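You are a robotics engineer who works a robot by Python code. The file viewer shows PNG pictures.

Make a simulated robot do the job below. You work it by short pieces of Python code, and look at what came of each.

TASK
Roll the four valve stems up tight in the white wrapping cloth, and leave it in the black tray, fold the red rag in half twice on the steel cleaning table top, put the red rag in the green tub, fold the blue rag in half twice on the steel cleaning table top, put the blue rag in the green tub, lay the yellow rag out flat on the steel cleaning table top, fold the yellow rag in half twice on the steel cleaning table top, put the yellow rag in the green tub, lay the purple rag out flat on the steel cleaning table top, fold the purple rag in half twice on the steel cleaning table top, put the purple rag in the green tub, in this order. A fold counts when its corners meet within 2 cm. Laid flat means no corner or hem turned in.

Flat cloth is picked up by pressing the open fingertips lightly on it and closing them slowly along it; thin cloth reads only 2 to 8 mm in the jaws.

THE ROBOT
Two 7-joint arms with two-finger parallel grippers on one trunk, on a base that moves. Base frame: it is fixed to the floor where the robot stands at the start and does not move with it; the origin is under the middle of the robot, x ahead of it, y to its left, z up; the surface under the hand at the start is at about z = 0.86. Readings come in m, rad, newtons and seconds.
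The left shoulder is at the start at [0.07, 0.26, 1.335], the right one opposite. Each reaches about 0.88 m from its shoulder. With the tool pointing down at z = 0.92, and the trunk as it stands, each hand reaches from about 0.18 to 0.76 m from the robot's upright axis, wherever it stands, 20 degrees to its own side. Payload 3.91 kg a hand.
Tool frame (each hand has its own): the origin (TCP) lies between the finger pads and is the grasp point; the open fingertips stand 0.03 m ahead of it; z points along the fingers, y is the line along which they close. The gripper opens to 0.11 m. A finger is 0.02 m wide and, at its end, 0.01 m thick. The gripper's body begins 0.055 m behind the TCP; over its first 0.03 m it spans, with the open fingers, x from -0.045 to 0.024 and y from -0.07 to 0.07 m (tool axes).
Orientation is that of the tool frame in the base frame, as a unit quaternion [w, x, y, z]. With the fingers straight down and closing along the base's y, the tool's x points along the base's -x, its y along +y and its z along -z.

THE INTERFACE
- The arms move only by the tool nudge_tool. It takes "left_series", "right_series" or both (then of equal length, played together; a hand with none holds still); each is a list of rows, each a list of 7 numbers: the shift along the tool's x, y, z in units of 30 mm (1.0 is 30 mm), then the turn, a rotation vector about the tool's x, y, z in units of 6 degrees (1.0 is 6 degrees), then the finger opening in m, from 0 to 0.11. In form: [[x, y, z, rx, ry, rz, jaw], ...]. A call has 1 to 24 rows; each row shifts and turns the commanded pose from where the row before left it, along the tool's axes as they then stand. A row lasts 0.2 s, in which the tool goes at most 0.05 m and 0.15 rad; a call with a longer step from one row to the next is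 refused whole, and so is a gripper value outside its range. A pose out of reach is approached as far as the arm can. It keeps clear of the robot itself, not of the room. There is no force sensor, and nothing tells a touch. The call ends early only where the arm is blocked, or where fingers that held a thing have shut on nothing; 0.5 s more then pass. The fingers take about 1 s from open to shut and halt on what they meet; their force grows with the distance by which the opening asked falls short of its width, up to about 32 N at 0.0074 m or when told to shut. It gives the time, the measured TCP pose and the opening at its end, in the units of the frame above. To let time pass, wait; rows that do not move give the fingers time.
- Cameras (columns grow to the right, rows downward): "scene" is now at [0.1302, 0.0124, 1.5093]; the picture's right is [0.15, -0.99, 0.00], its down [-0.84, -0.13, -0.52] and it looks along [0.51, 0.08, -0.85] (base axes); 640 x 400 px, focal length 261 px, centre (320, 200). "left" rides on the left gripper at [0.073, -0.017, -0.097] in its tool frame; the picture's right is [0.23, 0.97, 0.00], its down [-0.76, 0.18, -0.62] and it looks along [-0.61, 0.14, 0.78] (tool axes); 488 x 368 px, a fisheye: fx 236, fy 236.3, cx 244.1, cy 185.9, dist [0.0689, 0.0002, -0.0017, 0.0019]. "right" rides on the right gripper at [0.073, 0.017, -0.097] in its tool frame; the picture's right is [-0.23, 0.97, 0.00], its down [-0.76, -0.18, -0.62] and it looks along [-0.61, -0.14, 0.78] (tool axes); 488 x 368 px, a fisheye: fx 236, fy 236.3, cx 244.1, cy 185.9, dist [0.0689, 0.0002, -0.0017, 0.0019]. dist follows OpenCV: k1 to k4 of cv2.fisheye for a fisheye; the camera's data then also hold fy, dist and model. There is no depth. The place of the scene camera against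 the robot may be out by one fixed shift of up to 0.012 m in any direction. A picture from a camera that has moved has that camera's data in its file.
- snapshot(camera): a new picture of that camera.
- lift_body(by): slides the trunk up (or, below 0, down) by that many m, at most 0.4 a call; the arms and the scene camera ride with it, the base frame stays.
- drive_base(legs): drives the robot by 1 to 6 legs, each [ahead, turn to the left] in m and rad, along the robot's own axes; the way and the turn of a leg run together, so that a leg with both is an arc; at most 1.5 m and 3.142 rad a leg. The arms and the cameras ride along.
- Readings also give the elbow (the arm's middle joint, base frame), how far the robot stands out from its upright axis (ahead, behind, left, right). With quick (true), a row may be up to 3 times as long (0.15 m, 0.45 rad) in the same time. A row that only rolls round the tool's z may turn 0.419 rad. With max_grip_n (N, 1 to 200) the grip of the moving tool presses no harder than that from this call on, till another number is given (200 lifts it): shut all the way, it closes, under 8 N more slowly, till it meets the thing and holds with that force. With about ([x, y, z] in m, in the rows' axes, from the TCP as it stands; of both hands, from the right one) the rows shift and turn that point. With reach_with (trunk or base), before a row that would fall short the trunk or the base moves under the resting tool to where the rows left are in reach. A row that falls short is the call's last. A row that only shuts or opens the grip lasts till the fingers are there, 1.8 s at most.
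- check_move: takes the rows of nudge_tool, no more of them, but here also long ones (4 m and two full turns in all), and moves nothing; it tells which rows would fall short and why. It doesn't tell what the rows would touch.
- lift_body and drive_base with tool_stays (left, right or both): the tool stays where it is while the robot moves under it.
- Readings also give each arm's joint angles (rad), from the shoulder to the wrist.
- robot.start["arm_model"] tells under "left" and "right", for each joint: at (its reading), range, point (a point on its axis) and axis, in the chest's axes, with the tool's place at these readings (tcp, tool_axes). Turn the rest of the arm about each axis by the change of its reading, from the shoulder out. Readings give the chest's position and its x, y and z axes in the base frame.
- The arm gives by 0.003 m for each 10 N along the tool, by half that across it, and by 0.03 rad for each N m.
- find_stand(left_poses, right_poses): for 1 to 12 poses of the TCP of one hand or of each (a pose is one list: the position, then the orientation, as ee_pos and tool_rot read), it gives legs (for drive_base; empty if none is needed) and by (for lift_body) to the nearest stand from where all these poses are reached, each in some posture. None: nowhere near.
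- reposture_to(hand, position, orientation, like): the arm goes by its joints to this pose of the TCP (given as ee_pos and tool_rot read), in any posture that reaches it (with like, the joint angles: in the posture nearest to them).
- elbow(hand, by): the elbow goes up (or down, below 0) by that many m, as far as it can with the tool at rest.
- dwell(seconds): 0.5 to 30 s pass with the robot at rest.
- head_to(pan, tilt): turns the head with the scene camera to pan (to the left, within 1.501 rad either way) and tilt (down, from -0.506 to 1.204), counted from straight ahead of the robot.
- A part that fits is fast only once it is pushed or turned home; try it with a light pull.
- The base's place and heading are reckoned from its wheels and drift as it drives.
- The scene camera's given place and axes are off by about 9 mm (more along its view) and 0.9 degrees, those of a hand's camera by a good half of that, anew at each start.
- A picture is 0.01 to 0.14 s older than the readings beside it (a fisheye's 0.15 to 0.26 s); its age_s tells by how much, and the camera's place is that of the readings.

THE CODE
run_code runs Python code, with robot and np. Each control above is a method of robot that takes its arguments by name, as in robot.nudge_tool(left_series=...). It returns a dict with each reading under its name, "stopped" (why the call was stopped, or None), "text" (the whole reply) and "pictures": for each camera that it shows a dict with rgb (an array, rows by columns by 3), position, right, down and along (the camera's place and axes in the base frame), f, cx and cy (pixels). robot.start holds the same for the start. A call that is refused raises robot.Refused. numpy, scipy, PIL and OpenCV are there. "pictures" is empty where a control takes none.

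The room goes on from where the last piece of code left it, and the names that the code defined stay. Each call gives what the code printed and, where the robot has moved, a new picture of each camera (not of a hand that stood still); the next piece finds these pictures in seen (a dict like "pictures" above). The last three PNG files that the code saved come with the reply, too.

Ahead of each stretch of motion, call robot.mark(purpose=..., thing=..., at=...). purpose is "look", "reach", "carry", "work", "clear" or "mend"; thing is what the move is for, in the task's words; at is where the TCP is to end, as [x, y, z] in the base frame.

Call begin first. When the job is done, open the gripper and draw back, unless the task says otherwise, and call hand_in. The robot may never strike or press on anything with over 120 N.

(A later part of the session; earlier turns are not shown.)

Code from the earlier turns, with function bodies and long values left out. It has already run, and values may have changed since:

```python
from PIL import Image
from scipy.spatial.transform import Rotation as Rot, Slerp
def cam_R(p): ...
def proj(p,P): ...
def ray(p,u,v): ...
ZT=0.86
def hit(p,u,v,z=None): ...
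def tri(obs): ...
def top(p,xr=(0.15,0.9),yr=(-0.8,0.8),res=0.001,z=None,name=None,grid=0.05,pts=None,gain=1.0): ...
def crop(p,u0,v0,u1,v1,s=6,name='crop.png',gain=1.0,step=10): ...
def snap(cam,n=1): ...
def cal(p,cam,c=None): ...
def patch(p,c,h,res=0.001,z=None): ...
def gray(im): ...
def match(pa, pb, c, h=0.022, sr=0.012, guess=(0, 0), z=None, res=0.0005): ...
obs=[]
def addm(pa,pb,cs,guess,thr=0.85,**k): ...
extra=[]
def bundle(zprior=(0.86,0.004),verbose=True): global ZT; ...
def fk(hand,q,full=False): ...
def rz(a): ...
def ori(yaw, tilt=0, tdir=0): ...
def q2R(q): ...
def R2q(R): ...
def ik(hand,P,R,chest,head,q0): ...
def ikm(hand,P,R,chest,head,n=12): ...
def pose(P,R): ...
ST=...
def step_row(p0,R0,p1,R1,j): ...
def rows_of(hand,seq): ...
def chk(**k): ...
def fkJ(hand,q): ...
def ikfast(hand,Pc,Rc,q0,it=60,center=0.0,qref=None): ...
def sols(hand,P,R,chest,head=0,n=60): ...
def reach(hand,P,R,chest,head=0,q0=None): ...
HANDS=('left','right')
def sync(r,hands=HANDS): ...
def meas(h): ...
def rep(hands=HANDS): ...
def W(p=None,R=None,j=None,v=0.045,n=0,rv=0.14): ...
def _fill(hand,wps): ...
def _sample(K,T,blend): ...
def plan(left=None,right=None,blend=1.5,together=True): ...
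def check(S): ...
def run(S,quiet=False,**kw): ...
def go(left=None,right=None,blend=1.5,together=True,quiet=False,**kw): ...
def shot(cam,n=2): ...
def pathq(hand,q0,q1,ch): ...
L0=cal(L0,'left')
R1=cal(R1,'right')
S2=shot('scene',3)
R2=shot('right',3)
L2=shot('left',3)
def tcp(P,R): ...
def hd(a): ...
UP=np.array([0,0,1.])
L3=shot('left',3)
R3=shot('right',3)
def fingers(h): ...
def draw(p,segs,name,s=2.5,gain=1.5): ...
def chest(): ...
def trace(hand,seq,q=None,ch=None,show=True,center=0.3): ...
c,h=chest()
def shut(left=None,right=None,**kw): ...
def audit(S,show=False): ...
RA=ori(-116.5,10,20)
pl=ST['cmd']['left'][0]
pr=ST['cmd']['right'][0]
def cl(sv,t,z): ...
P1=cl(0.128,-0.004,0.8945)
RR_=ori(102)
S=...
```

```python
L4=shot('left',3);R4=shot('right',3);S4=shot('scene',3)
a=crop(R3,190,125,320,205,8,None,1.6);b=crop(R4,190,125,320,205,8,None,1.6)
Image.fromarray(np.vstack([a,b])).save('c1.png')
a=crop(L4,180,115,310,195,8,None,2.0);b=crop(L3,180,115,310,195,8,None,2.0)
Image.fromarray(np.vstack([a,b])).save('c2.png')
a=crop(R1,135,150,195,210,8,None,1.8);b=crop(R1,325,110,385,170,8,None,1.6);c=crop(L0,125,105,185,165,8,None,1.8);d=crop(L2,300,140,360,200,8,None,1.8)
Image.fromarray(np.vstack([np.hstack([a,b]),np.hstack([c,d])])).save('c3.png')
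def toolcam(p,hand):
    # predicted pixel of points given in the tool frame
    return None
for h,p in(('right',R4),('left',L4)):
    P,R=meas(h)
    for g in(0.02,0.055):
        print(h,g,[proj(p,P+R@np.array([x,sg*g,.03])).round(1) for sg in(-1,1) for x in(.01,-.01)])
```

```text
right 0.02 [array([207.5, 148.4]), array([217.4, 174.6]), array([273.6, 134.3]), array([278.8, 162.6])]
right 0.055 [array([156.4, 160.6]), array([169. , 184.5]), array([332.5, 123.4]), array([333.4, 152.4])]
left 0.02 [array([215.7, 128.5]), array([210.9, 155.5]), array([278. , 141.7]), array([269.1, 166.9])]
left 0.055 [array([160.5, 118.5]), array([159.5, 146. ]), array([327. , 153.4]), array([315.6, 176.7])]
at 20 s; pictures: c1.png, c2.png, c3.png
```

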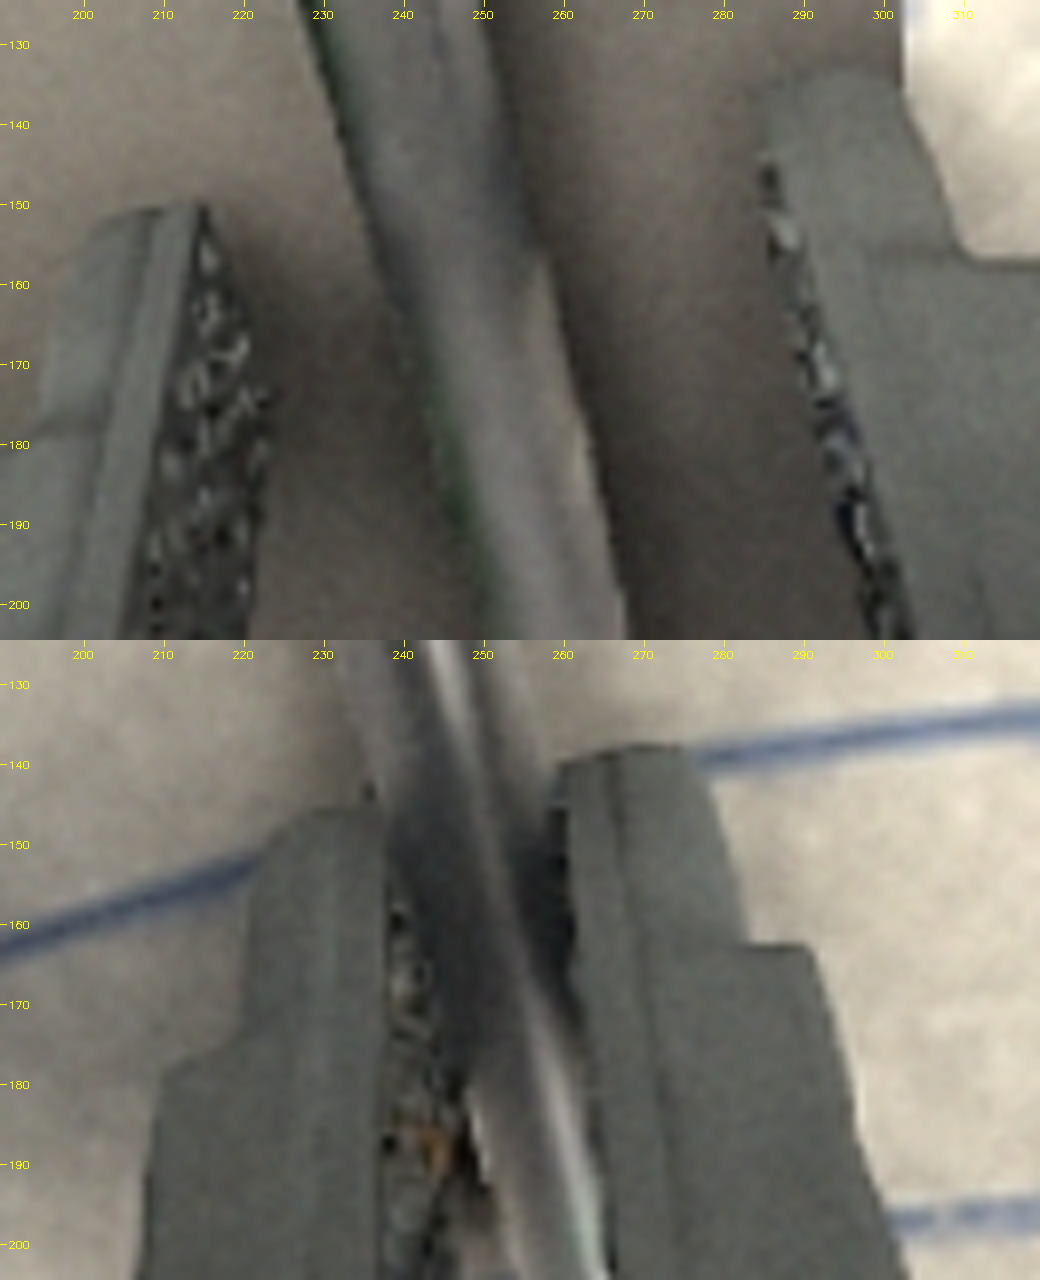

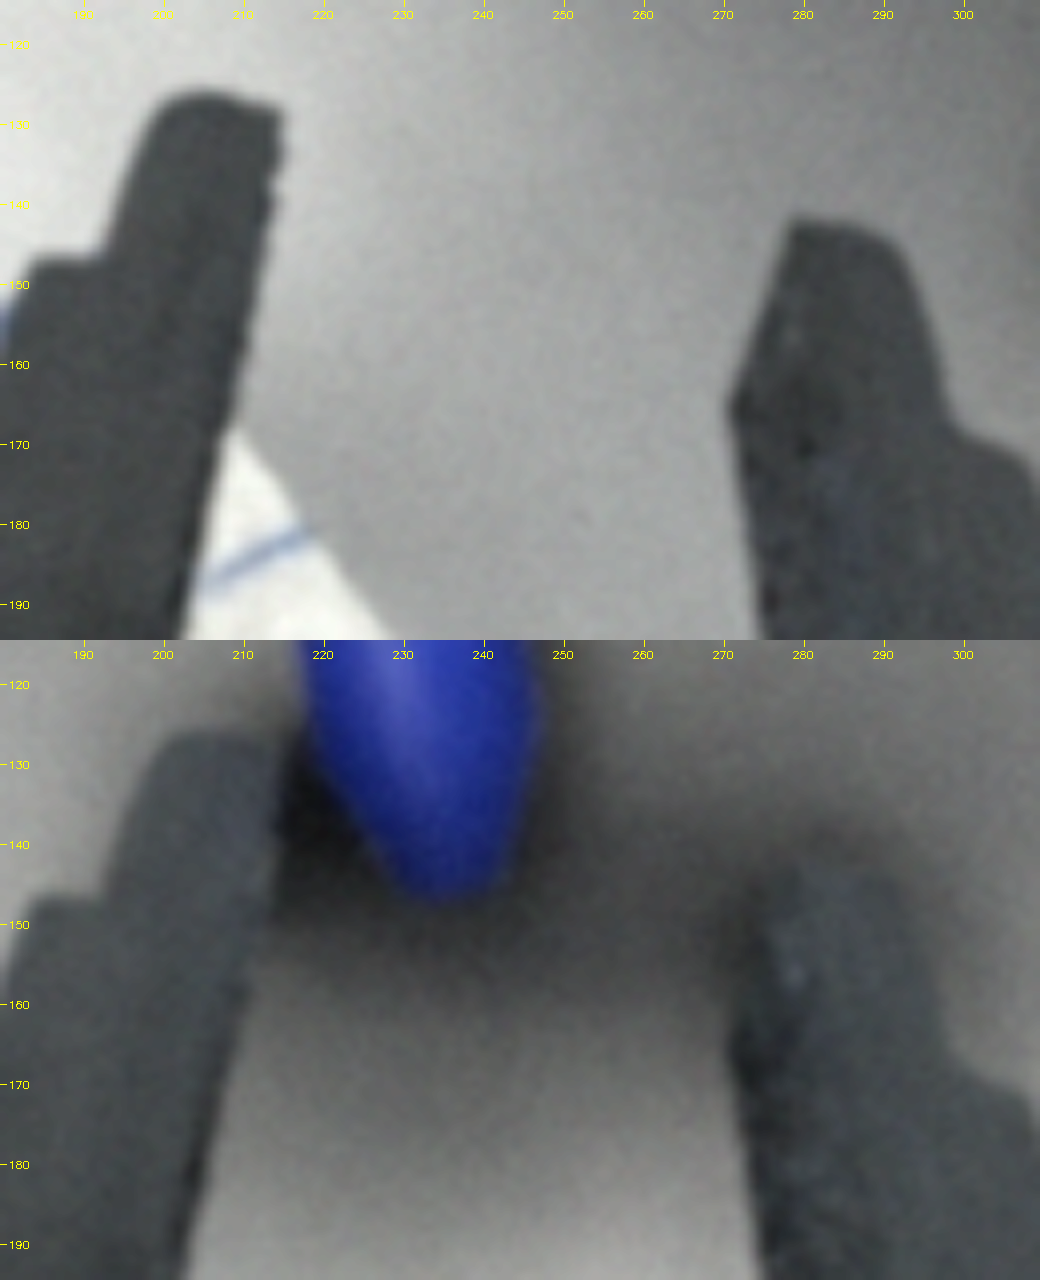

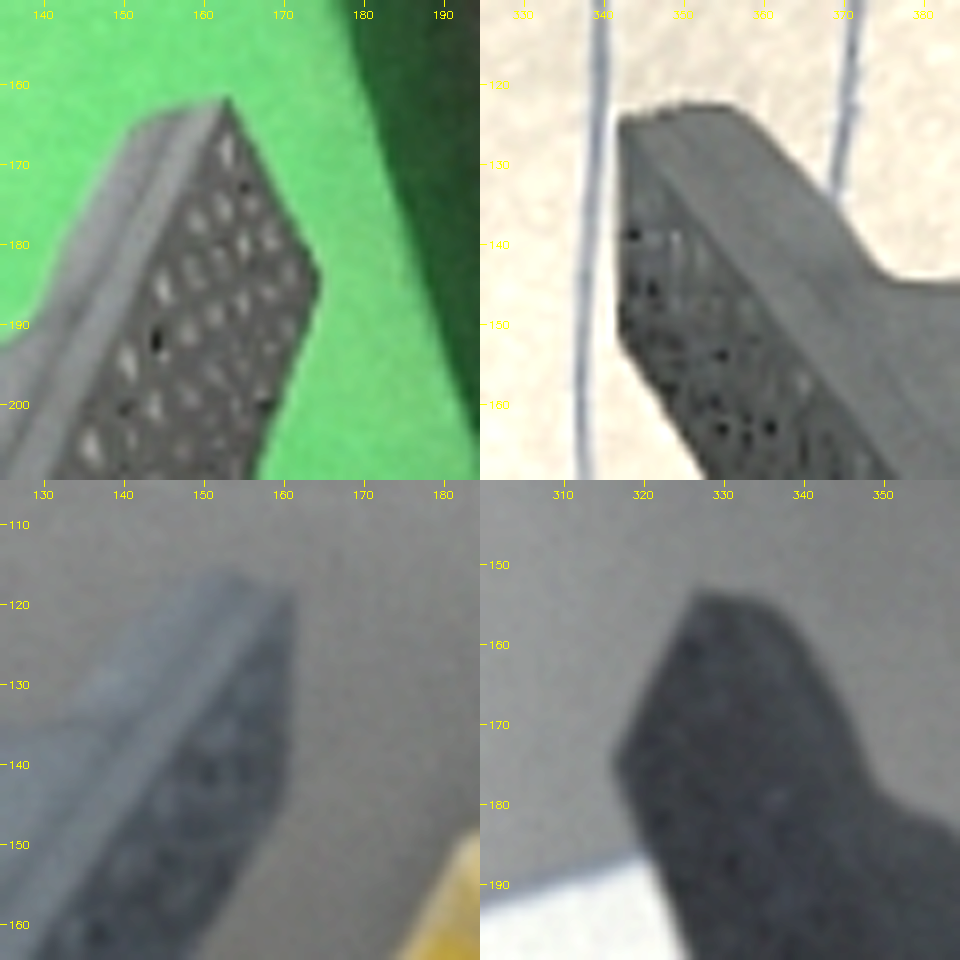

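```python
P,R=meas('right')
for y,x,uv in[(-.0551,.009,(163,161.7)),(-.0551,-.009,(174.5,184)),(.0551,.009,(341.8,124.2)),(.0551,-.009,(341.8,151.7)),(-.02,.009,(214.7,149.5)),(-.02,-.009,(223.3,173.5))]:
    extra.append((R4,np.array(uv),P+R@np.array([x,y,.03]),1.0))
P,R=meas('left')
for y,x,uv in[(-.0551,.009,(161,118.3)),(-.0551,-.009,(159.8,144.5)),(.0551,.009,(326.5,152.5)),(.0551,-.009,(316,175)),(-.02,.009,(215,128)),(.02,.009,(278.5,141.5)),(.02,-.009,(270.5,165.3))]:
    extra.append((L4,np.array(uv),P+R@np.array([x,y,.03]),1.0))
addm(S2,R2,[(0.72,-0.194),(0.66,0.10),(0.709,-0.147),(0.667,0.05)],(0,0),sr=0.008,h=0.015)
addm(S2,L2,[(0.55,0.138),(0.44,0.24),(0.41,0.15),(0.42,0.33),(0.49,0.25)],(0,0),sr=0.008,h=0.018)
addm(S4,L4,[(0.55,0.138),(0.49,0.18),(0.66,0.10),(0.48,0.24)],(0,0),sr=0.008,h=0.012)
bundle()
for p,uv,X,sg in extra: print((proj(cal(p,p['cam']),X)-uv).round(1),end=' ')
pr=ST['cmd']['right'][0]
robot.mark(purpose='clear',thing='valve stem',at=list(pr+0.05*UP))
shut(right=0.022)
PD0=np.array([0.671,-0.41,1.0])
S=plan(right=[W(pr+0.05*UP,v=0.03),W((0.61,-0.22,0.995),j=0.032),W(PD0,ori(102.7))]);audit(S)
robot.mark(purpose='reach',thing='valve stem',at=list(PD0))
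run(S)
r=robot.drive_base(legs=[[0.08,0.0]]);sync(r);rep();print(r['robot x, y, heading'],r['chest axes'])
```

```text
scene right [ 0.72  -0.194] [-0.003  0.002] 0.99
scene right [0.66 0.1 ] [-0.004  0.005] 0.99
scene right [ 0.709 -0.147] [-0.003  0.002] 0.99
scene right [0.667 0.05 ] [-0.004  0.004] 0.99
scene left [0.55  0.138] [-0.006 -0.004] 0.92
scene left [0.44 0.24] [-0.007 -0.003] 0.98
scene left [0.41 0.15] [-0.007 -0.003] 0.97
scene left [0.42 0.33] [-0.007 -0.003] 0.99
scene left [0.49 0.25] [-0.007 -0.003] 0.99
scene left [0.55  0.138] [ 0.002 -0.002] 0.97
scene left [0.49 0.18] [ 0.    -0.003] 0.99
scene left [0.66 0.1 ] [-0.001  0.008] -0.1
scene left [0.48 0.24] [ 0.002 -0.008] -0.0
scene [-0.001  0.004 -0.003  0.01  -0.009 -0.   ] sd [0.002 0.003 0.001 0.004 0.002 0.002]
left [ 0.002  0.004 -0.004 -0.001 -0.007 -0.004] sd [0.    0.    0.001 0.002 0.002 0.002]
right [-0.005 -0.002  0.005  0.    -0.003  0.004] sd [0.    0.    0.001 0.002 0.002 0.001]
ZT 0.857025521436854 0.0007889106730242228 rms 1.6849916515798673 max 6.313590719836504
[-0.3  0.2] [-0.6 -0.2] [-0.6  0.6] [-0.3 -0.6] [0.6 0.1] [0.5 0.1] [-0.4  0.4] [-0.2 -0.9] [0. 1.] [ 0.3 -0.5] [0.6 0.7] [-0.9  0.3] [-0.9 -0.7] right p=[ 0.5704 -0.0762  0.8946] err_mm=[0.8 0.3 0.1] rot_err=0.003 gap=0.0221 q=[ 1.52  0.09 -2.18  1.7  -0.97 -0.13  1.38]
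t=20.1 stopped=None chest=[0.1225, -0.0001, 1.334]
right rows 12 min elbow 1.50 max step 0.14 max err 0.0000 q2min 0.13 q5min -1.16
every row is in reach
right p=[ 0.6701 -0.4101  1.0003] err_mm=[-0.9 -0.1  0.3] rot_err=0.003 gap=0.0309 q=[ 1.76  0.77 -2.2   1.53 -1.08  0.16  0.53]
t=22.9 stopped=None chest=[0.1227, -0.0004, 1.3333]
left p=[0.7873 0.1176 0.9719] err_mm=[0. 0. 0.] rot_err=0.000 gap=0.0401 q=[ 1.57  0.19 -1.95  1.44 -1.21 -0.13  0.8 ]
right p=[ 0.755  -0.4115  0.9979] err_mm=[0. 0. 0.] rot_err=0.000 gap=0.0309 q=[ 1.76  0.77 -2.2   1.53 -1.08  0.16  0.53]
t=24.7 stopped=None chest=[0.209, -0.0013, 1.3332]
[0.2031, -0.0033, 0.001] [[1.0, -0.001, -0.0035], [0.001, 1.0, 0.0004], [0.0035, -0.0004, 1.0]]
at 25 s; pictures: scene, right, left
```

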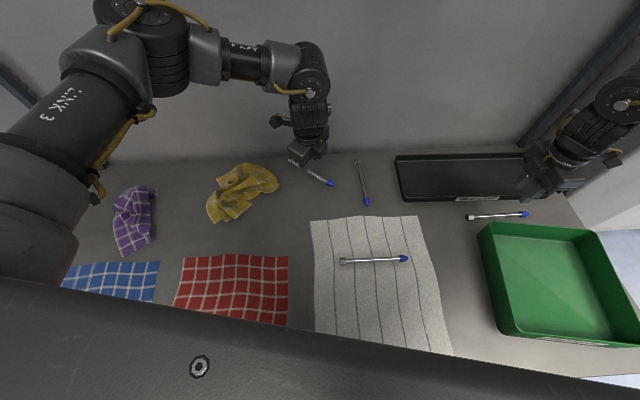

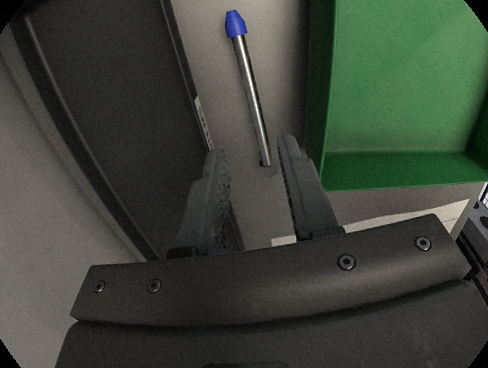

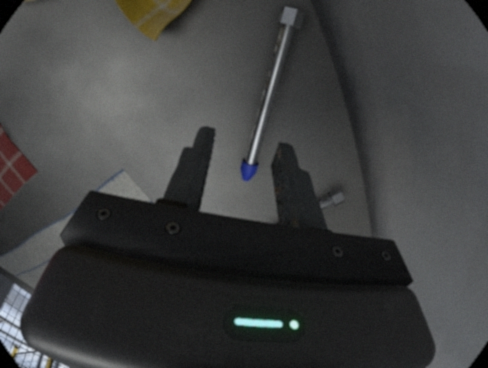

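```python
obs[:]=[o for o in obs if not any(o[0]['rgb'] is q['rgb'] for q in(S2,))]
r=robot.check_move(right_series=[[0,0,0,0,0,0,0.032]]);print(r.keys())
r=robot.dwell(seconds=0.5);sync(r);rep();print(r['chest axes'])
S5=shot('scene',3);R5=shot('right',3);L5=shot('left',3)
addm(S5,L5,[(0.66,0.10),(0.55,0.138)],(0,0),sr=0.008,h=0.012)
bundle()
S5=cal(S5,'scene');R5=cal(R5,'right');L5=cal(L5,'left')
a=top(S5,(0.70,0.92),(-0.08,0.24),0.0005,z=ZT+0.009,grid=0.02,gain=1.6);b=top(L5,(0.70,0.92),(-0.08,0.24),0.0005,z=ZT+0.009,grid=0.02,gain=1.7)
Image.fromarray(np.hstack([a,b])).save('c1.png')
a=top(S5,(0.66,0.86),(-0.54,-0.28),0.0004,z=ZT+0.009,grid=0.02,gain=1.3);b=top(R5,(0.66,0.86),(-0.54,-0.28),0.0004,z=ZT+0.009,grid=0.02,gain=1.3)
Image.fromarray(np.hstack([a,b])).save('c2.png')
top(S5,(0.45,0.75),(-0.26,0.12),0.0004,z=ZT+0.011,grid=0.02,gain=1.1,name='c3.png')
```

```text
dict_keys(['stopped', 'text', 'every row is in reach', 'pictures'])
left p=[0.7858 0.1175 0.9727] err_mm=[0. 0. 0.] rot_err=0.000 gap=0.0401 q=[ 1.57  0.19 -1.95  1.44 -1.21 -0.13  0.8 ]
right p=[ 0.7531 -0.4118  0.9987] err_mm=[0. 0. 0.] rot_err=0.000 gap=0.0309 q=[ 1.76  0.77 -2.2   1.53 -1.08  0.15  0.53]
t=25.2 stopped=None chest=[0.2073, -0.0012, 1.3333]
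[[1.0, -0.0014, -0.0026], [0.0014, 1.0, 0.0003], [0.0026, -0.0003, 1.0]]
scene left [0.66 0.1 ] [ 0.004 -0.004] 0.86
scene left [0.55  0.138] [ 0.006 -0.001] 0.98
scene [-0.002 -0.001 -0.003  0.006 -0.007 -0.001] sd [0.002 0.003 0.001 0.004 0.003 0.001]
left [ 0.002  0.003 -0.005 -0.004 -0.007 -0.005] sd [0.    0.    0.001 0.002 0.001 0.001]
right [-0.005 -0.002  0.005 -0.002 -0.002  0.004] sd [0.    0.    0.001 0.002 0.002 0.001]
ZT 0.857167780956915 0.000812901674638075 rms 0.981773618427775 max 6.1905099541603725
at 25 s; pictures: scene, c1.png, c2.png, c3.png
```

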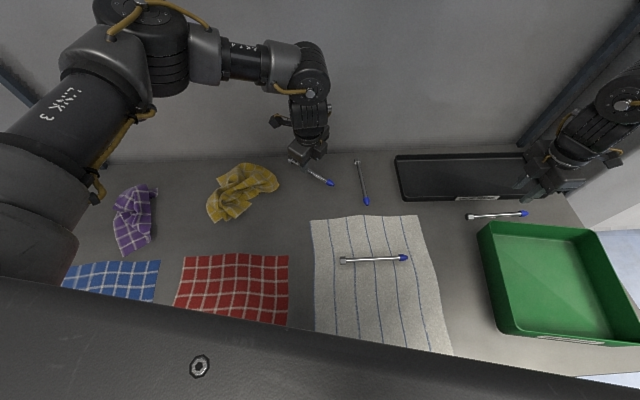

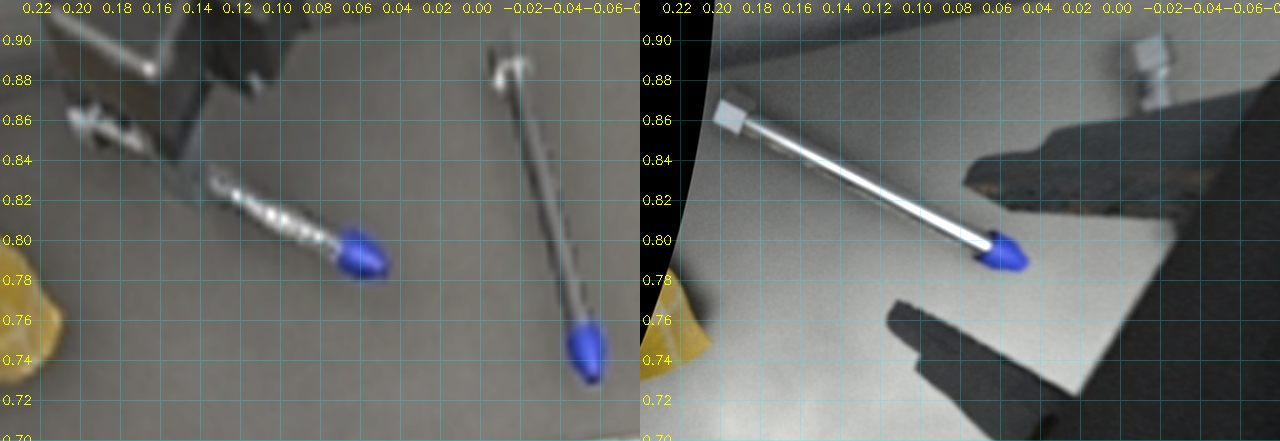

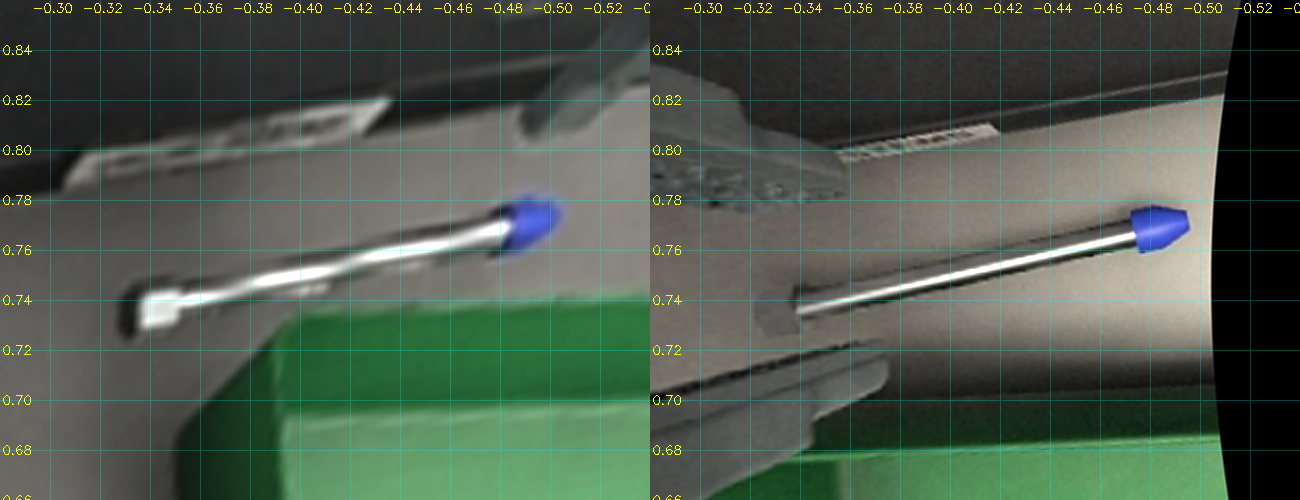

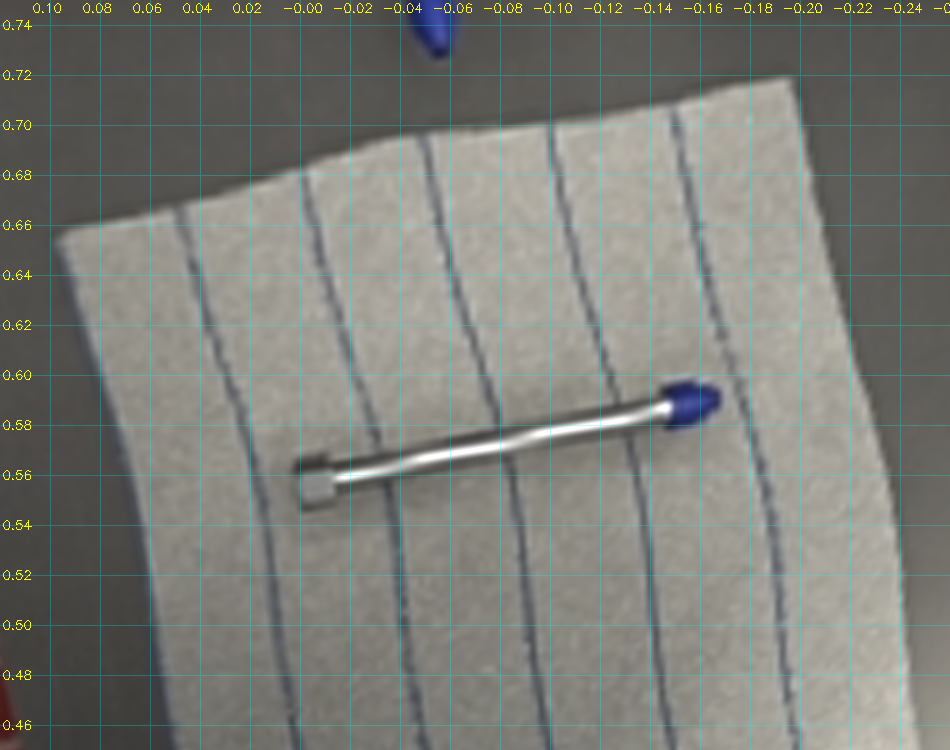

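```python
def sync(r,hands=HANDS,unsway=False):
    ST['rd']=r
    for h in hands:
        p,R=np.array(r[h+'_ee_pos']),q2R(r[h+'_tool_rot'])
        if unsway:
            A=np.array(r['chest axes']).T;c,hh=chest();Rt=Rot.from_matrix(A@rz(-hh)).as_matrix();pv=c-(c[2]-0.03)*A[:,2]
            p=pv+Rt.T@(p-pv);R=Rt.T@R
        ST['cmd'][h]=(p,R)
sync(ST['rd'],unsway=True);print(ST['cmd']['left'][0],ST['cmd']['right'][0])
RA=ori(-116.5,10,20);PA=tcp((0.8215,0.1155,0.8635),RA)
RD=ori(102.5);PD=tcp((0.752,-0.409,0.861),RD)
S=plan(left=[W(PA+0.035*UP,RA,0.03,v=0.025),W(PA,v=0.015)],right=[W(PD+0.04*UP,RD,0.03,v=0.03),W(PD,v=0.015)]);audit(S)
robot.mark(purpose='reach',thing='valve stems',at=list(PD))
run(S)
```

```text
[0.783 0.118 0.974] [ 0.751 -0.412  1.   ]
left rows 7 min elbow 1.09 max step 0.11 max err 0.0000 q2min 0.11 q5min -1.14
right rows 7 min elbow 1.31 max step 0.08 max err 0.0000 q2min 0.75 q5min -1.14
every row is in reach
left p=[0.8171 0.1133 0.8938] err_mm=[ 0.5 -0.4  0.8] rot_err=0.005 gap=0.0309 q=[ 1.42  0.09 -2.02  1.1  -1.06 -0.1   0.6 ]
right p=[ 0.7529 -0.4088  0.8912] err_mm=[0.9 0.2 0.2] rot_err=0.004 gap=0.0309 q=[ 1.49  0.71 -2.15  1.33 -0.94  0.08  0.45]
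t=27.8 stopped=None chest=[0.2043, -0.0011, 1.3342]
at 28 s; pictures: scene, right, left
```

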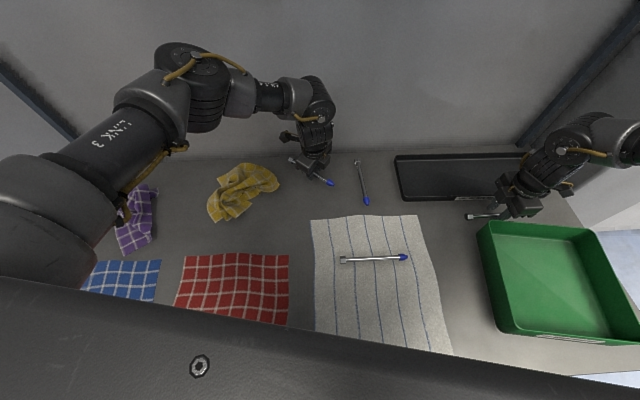

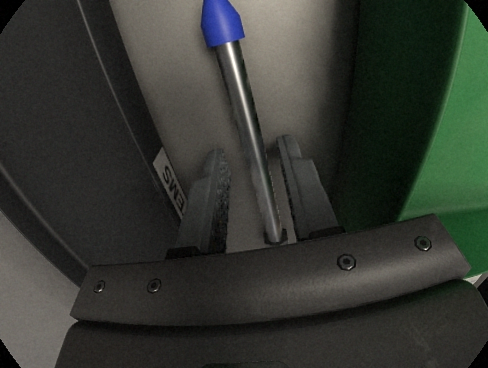

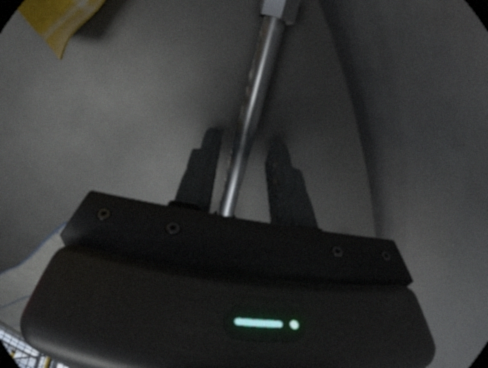

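```python
shut(left=0.0,right=0.0)
def inhand(h,X): p,R=meas(h);return R.T@(np.array(X)-p)
gA=inhand('left',(0.826,0.1245,0.8665));gA[1]=0;gD=inhand('right',(0.752,-0.409,0.8665));gD[1]=0;print(gA,gD)
RA2=ori(-78,7.3,102);XA=cl(0.128-0.0245,-0.007,0.8665+0.003);PA2=XA-RA2@gA
pl=ST['cmd']['left'][0];pr=ST['cmd']['right'][0]
S=plan(left=[W(pl+np.array([-0.008,-0.002,0.04]),v=0.025),W((0.70,0.01,0.955),ori(-95,9,60)),W(PA2+0.035*UP,RA2)],
       right=[W(pr+0.10*UP,v=0.035),W((0.67,-0.32,1.0),ori(102))],together=False);audit(S)
robot.mark(purpose='carry',thing='valve stems',at=list(PA2))
run(S)
L6=shot('left',3)
top(L6,(0.50,0.68),(-0.20,0.06),0.00025,z=ZT+0.012,grid=0.01,gain=1.5,name='c1.png',pts=[XA,cl(0.128,-0.007,0)])
```

```text
left p=[0.817  0.1132 0.8928] err_mm=[ 0.4 -0.5 -0.2] rot_err=0.005 gap=0.0109 q=[ 1.42  0.08 -2.02  1.09 -1.06 -0.1   0.6 ]
right p=[ 0.753  -0.4088  0.8912] err_mm=[1.  0.2 0.2] rot_err=0.004 gap=0.0112 q=[ 1.49  0.71 -2.15  1.33 -0.94  0.08  0.45]
t=28.9 stopped=None chest=[0.2041, -0.0009, 1.3342]
[0.011 0.    0.028] [-0.     0.     0.025]
left rows 10 min elbow 1.11 max step 0.26 max err 0.0000 q2min -0.38 q5min -1.25
right rows 10 min elbow 1.33 max step 0.15 max err 0.0000 q2min 0.74 q5min -1.16
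every row is in reach
left p=[ 0.5979 -0.0884  0.9307] err_mm=[ 0.7 -0.2 -0.3] rot_err=0.002 gap=0.0109 q=[ 1.45 -0.37 -1.98  1.36 -1.31  0.02  1.96]
right p=[ 0.671  -0.3196  0.9998] err_mm=[ 1.   0.4 -0.2] rot_err=0.007 gap=0.0112 q=[ 1.71  0.77 -2.07  1.96 -1.16 -0.06  0.93]
t=31.4 stopped=None chest=[0.2046, -0.0009, 1.3363]
at 31 s; pictures: scene, right, left, c1.png
```

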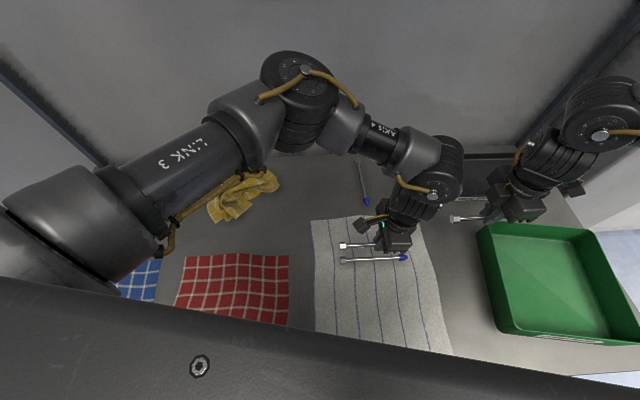

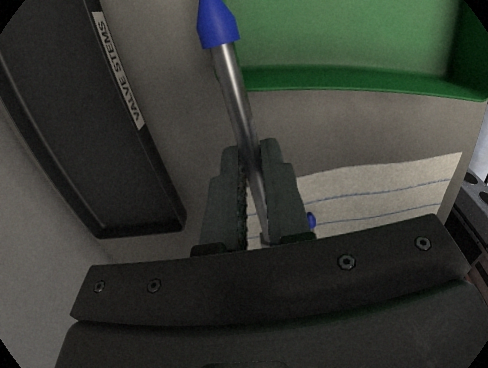

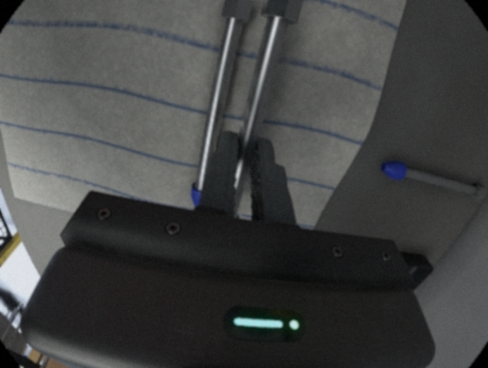

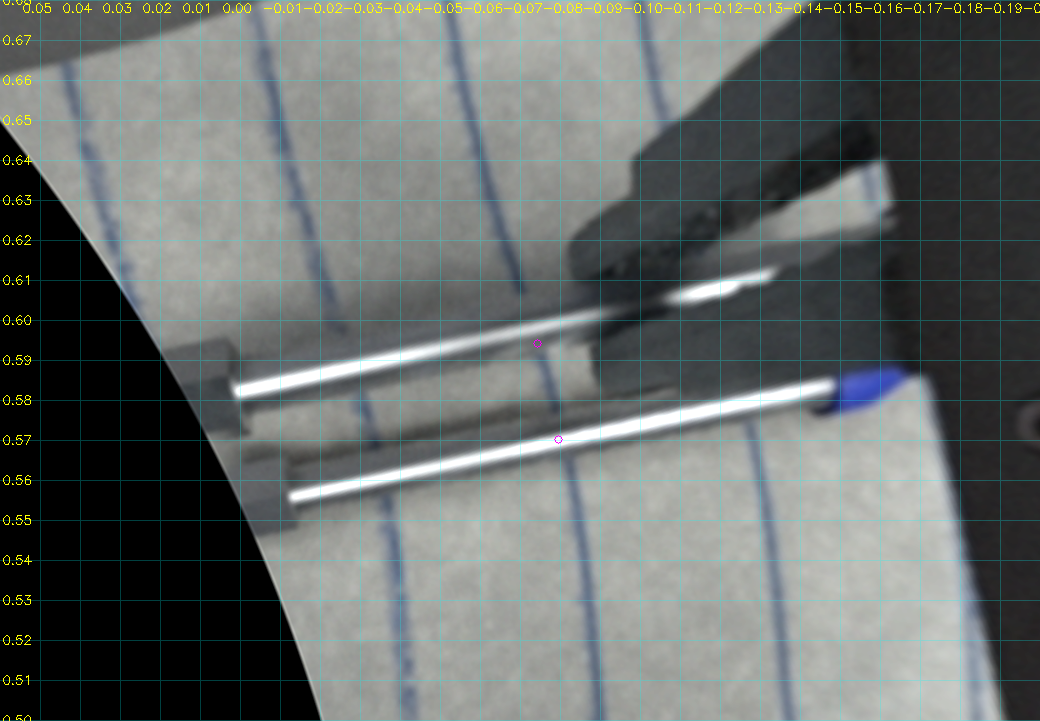

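```python
robot.mark(purpose='carry',thing='valve stem',at=list(PA2))
go(left=[W(PA2,v=0.014)])
robot.mark(purpose='clear',thing='valve stem',at=[0.64,0.16,0.99])
shut(left=0.018)
RD2=ori(102);XD=cl(0.128-0.0125,-0.007,0.8665+0.003+0.015);PD2=XD-RD2@gD
pl=ST['cmd']['left'][0]
S=plan(left=[W(pl+0.04*UP,v=0.02),W((0.64,0.16,0.99),ori(-78),0.03)],
       right=[W(n=5),W(PD2+0.035*UP,RD2,v=0.04)],together=False);audit(S)
robot.mark(purpose='carry',thing='valve stem',at=list(PD2))
run(S)
R6=shot('right',3)
top(R6,(0.50,0.68),(-0.20,0.06),0.00025,z=ZT+0.012,grid=0.01,gain=1.2,name='c1.png',pts=[XA,XD,cl(0.128,-0.007,0)])
```

```text
left p=[ 0.5981 -0.0883  0.8953] err_mm=[ 0.9 -0.1 -0.7] rot_err=0.003 gap=0.0109 q=[ 1.38 -0.38 -2.04  1.28 -1.26 -0.01  1.9 ]
t=32.6 stopped=None chest=[0.2046, -0.0012, 1.3363]
left p=[ 0.5985 -0.0879  0.8957] err_mm=[ 1.3  0.3 -0.3] rot_err=0.003 gap=0.0180 q=[ 1.38 -0.38 -2.04  1.28 -1.26 -0.01  1.9 ]
t=33.2 stopped=None chest=[0.2044, -0.0012, 1.3363]
left rows 14 min elbow 1.30 max step 0.14 max err 0.0000 q2min -0.38 q5min -1.27
right rows 14 min elbow 1.96 max step 0.12 max err 0.0000 q2min 0.10 q5min -1.15
every row is in reach
left p=[0.6407 0.16   0.9895] err_mm=[ 0.7  0.  -0.5] rot_err=0.006 gap=0.0309 q=[ 1.64  0.39 -2.    2.02 -1.18 -0.1   1.81]
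right p=[ 0.5824 -0.0772  0.9448] err_mm=[-0.1 -0.3  0.6] rot_err=0.007 gap=0.0112 q=[ 1.51  0.13 -1.99  2.02 -1.21 -0.24  1.64]
t=36.5 stopped=None chest=[0.2043, -0.0012, 1.3339]
at 37 s; pictures: scene, right, left, c1.png
```

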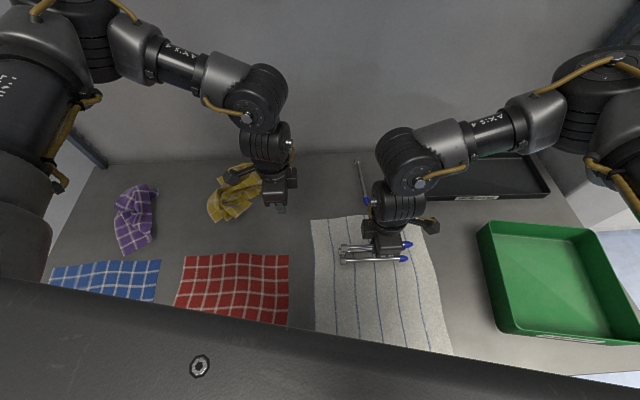

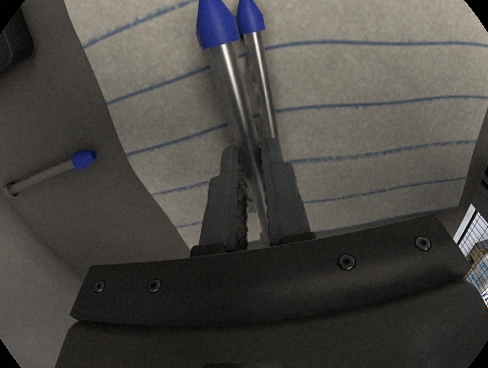

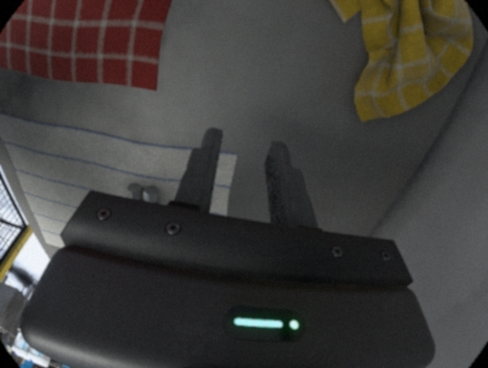

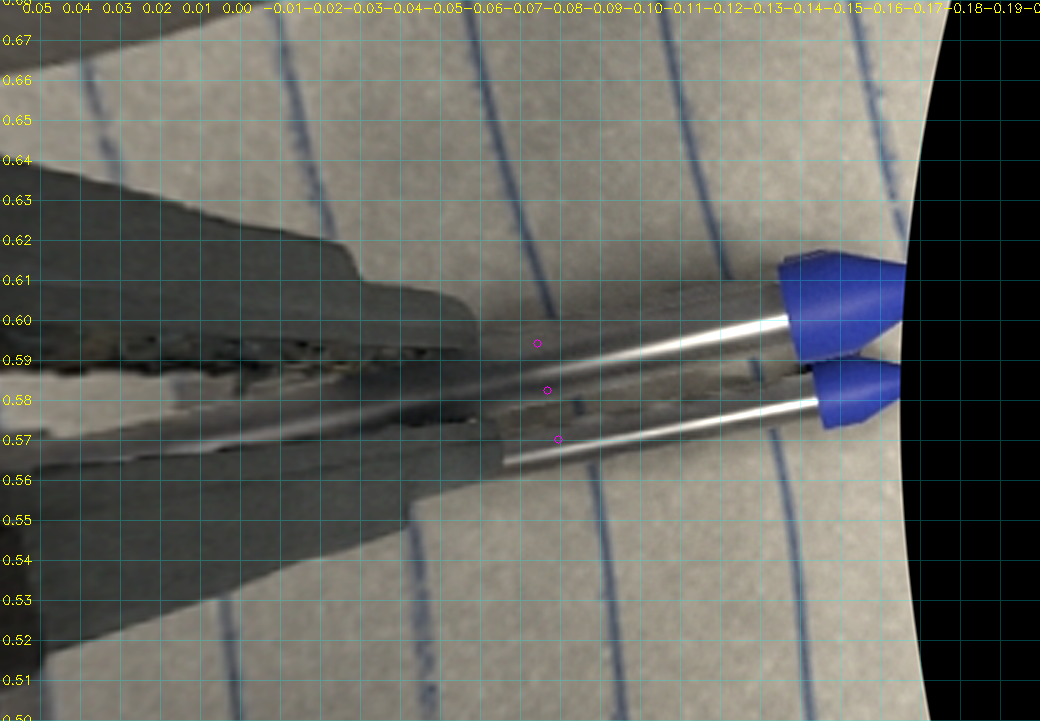

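```python
robot.mark(purpose='carry',thing='valve stem',at=list(PD2))
go(right=[W(PD2-0.0012*UP,v=0.014)])
robot.mark(purpose='clear',thing='valve stem',at=list(PD2+0.04*UP))
shut(right=0.02)
RB=ori(13.7,14,13.7);XB=np.array([0.809,-0.034,0.8665]);PB=tcp(XB-0.008*hd(13.7)-0.0035*UP,RB)
pr=ST['cmd']['right'][0]
S=plan(right=[W(pr+0.035*UP,v=0.025),W(PB-0.05*RB[:,2],RB,0.03)]);audit(S)
robot.mark(purpose='reach',thing='valve stem',at=list(PB))
run(S)
R7=shot('right',3);S7=shot('scene',3)
top(R7,(0.70,0.92),(-0.12,0.06),0.0003,z=ZT+0.009,grid=0.01,gain=1.3,name='c1.png',pts=[XB])
crop(S7,320,225,440,285,10,'c2.png',1.1)
```

```text
right p=[ 0.5831 -0.0768  0.9083] err_mm=[0.6 0.1 0.3] rot_err=0.000 gap=0.0112 q=[ 1.43  0.13 -2.03  1.94 -1.17 -0.3   1.58]
t=37.9 stopped=None chest=[0.2045, -0.0007, 1.3339]
right p=[ 0.5833 -0.0767  0.9083] err_mm=[0.8 0.2 0.3] rot_err=0.000 gap=0.0201 q=[ 1.43  0.13 -2.03  1.94 -1.17 -0.3   1.57]
t=38.4 stopped=None chest=[0.2043, -0.0007, 1.3339]
right rows 15 min elbow 1.33 max step 0.08 max err 0.0000 q2min 0.10 q5min -1.20
every row is in reach
right p=[ 0.7831 -0.0396  0.9414] err_mm=[0.7 0.9 0.8] rot_err=0.006 gap=0.0292 q=[ 1.41  0.1  -1.79  1.34 -1.16 -0.3   2.54]
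t=41.9 stopped=None chest=[0.2043, -0.0004, 1.3333]
at 42 s; pictures: scene, right, c1.png, c2.png
```

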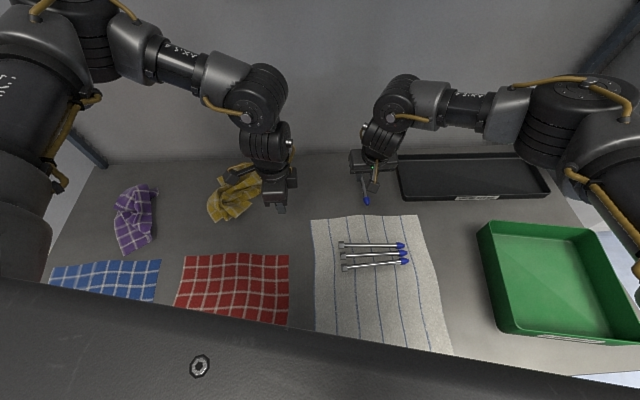

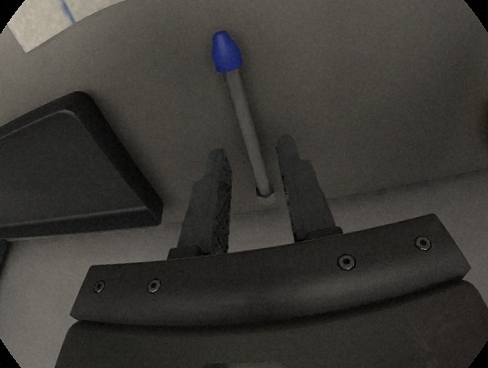

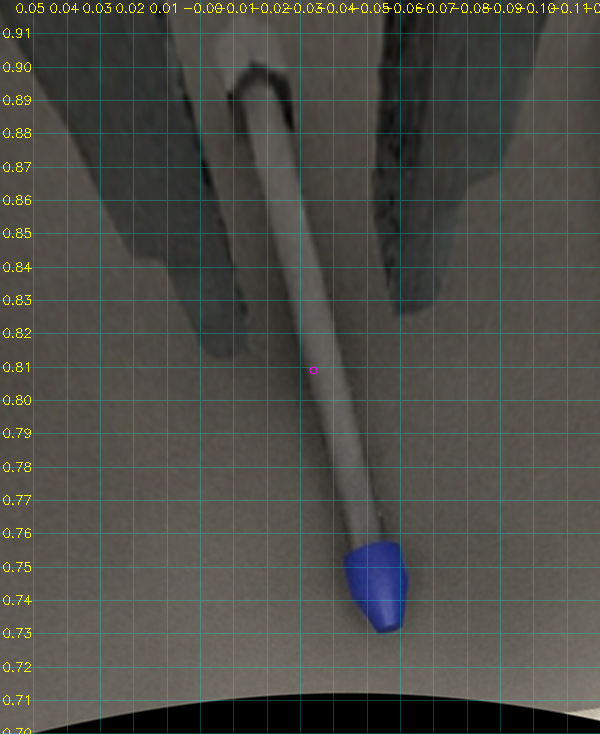

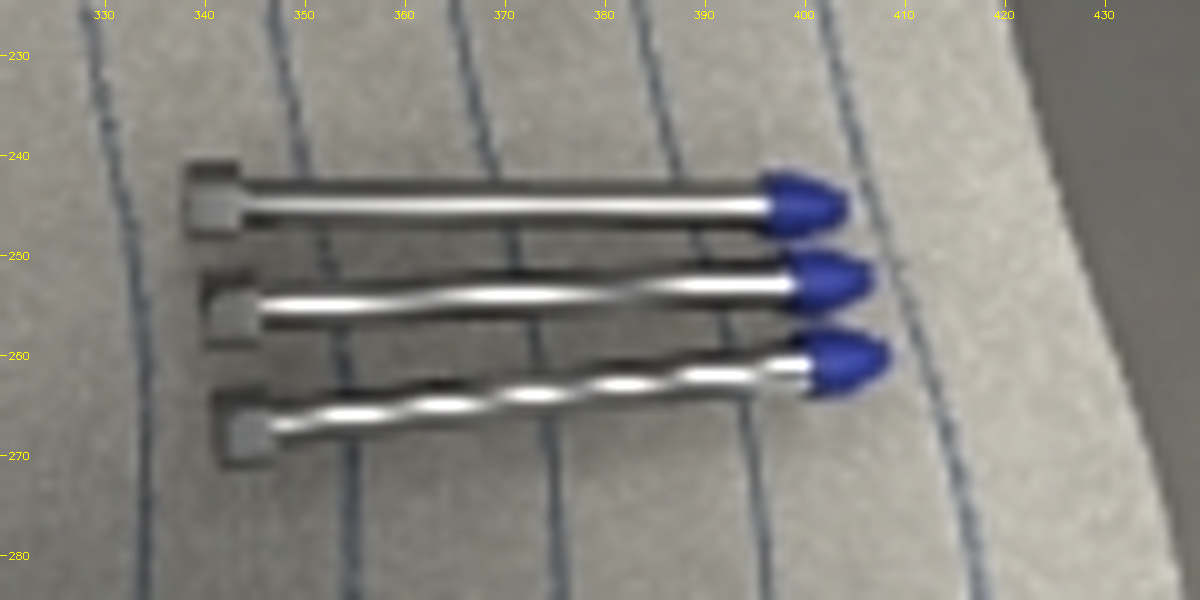

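```python
XB=np.array([0.811,-0.036,0.8665]);PB=tcp(XB-0.008*hd(13.7)-0.0035*UP,RB)
robot.mark(purpose='reach',thing='valve stem',at=list(PB))
go(right=[W(PB,v=0.016)])
shut(right=0.0)
gB=inhand('right',XB);gB[1]=0;print(gB)
top(S7,(0.50,0.74),(-0.22,0.08),0.0003,z=ZT+0.012,grid=0.01,gain=1.1,name='c1.png',pts=[cl(sv,-0.007,0) for sv in(0.06,0.08,0.1,0.12,0.14,0.16)])
RB2=ori(102,14,102);XB2=cl(0.058,-0.007,0.8695+0.03);PB2=XB2-RB2@gB
pr=ST['cmd']['right'][0]
S=plan(right=[W(pr+np.array([-0.008,0,0.04]),v=0.025),W(PB2+0.01*UP+0.02*hd(12),ori(95,14,95)),W(PB2,RB2)]);audit(S)
robot.mark(purpose='carry',thing='valve stem',at=list(PB2))
run(S)
R8=shot('right',3)
top(R8,(0.50,0.74),(-0.22,0.08),0.0003,z=ZT+0.012,grid=0.01,gain=1.1,name='c2.png',pts=[cl(sv,-0.007,0) for sv in(0.06,0.08,0.1,0.12,0.14,0.16)])
```

```text
right p=[ 0.7958 -0.0385  0.8927] err_mm=[-0.4  1.1  0.6] rot_err=0.008 gap=0.0292 q=[ 1.34  0.06 -1.86  1.18 -1.04 -0.28  2.43]
t=43.3 stopped=None chest=[0.2043, -0.0006, 1.3334]
right p=[ 0.7962 -0.0387  0.8927] err_mm=[0.  0.9 0.6] rot_err=0.007 gap=0.0112 q=[ 1.34  0.06 -1.86  1.18 -1.04 -0.28  2.43]
t=44.1 stopped=None chest=[0.2043, -0.0007, 1.3334]
[-0.008  0.     0.029]
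right rows 15 min elbow 1.17 max step 0.11 max err 0.0000 q2min 0.08 q5min -1.21
every row is in reach
right p=[ 0.6417 -0.0793  0.9261] err_mm=[-0.1  0.3  0.4] rot_err=0.004 gap=0.0112 q=[ 1.48  0.32 -2.01  1.84 -0.9  -0.14  1.24]
t=47.5 stopped=None chest=[0.2044, -0.0007, 1.3333]
at 48 s; pictures: scene, right, c1.png, c2.png
```

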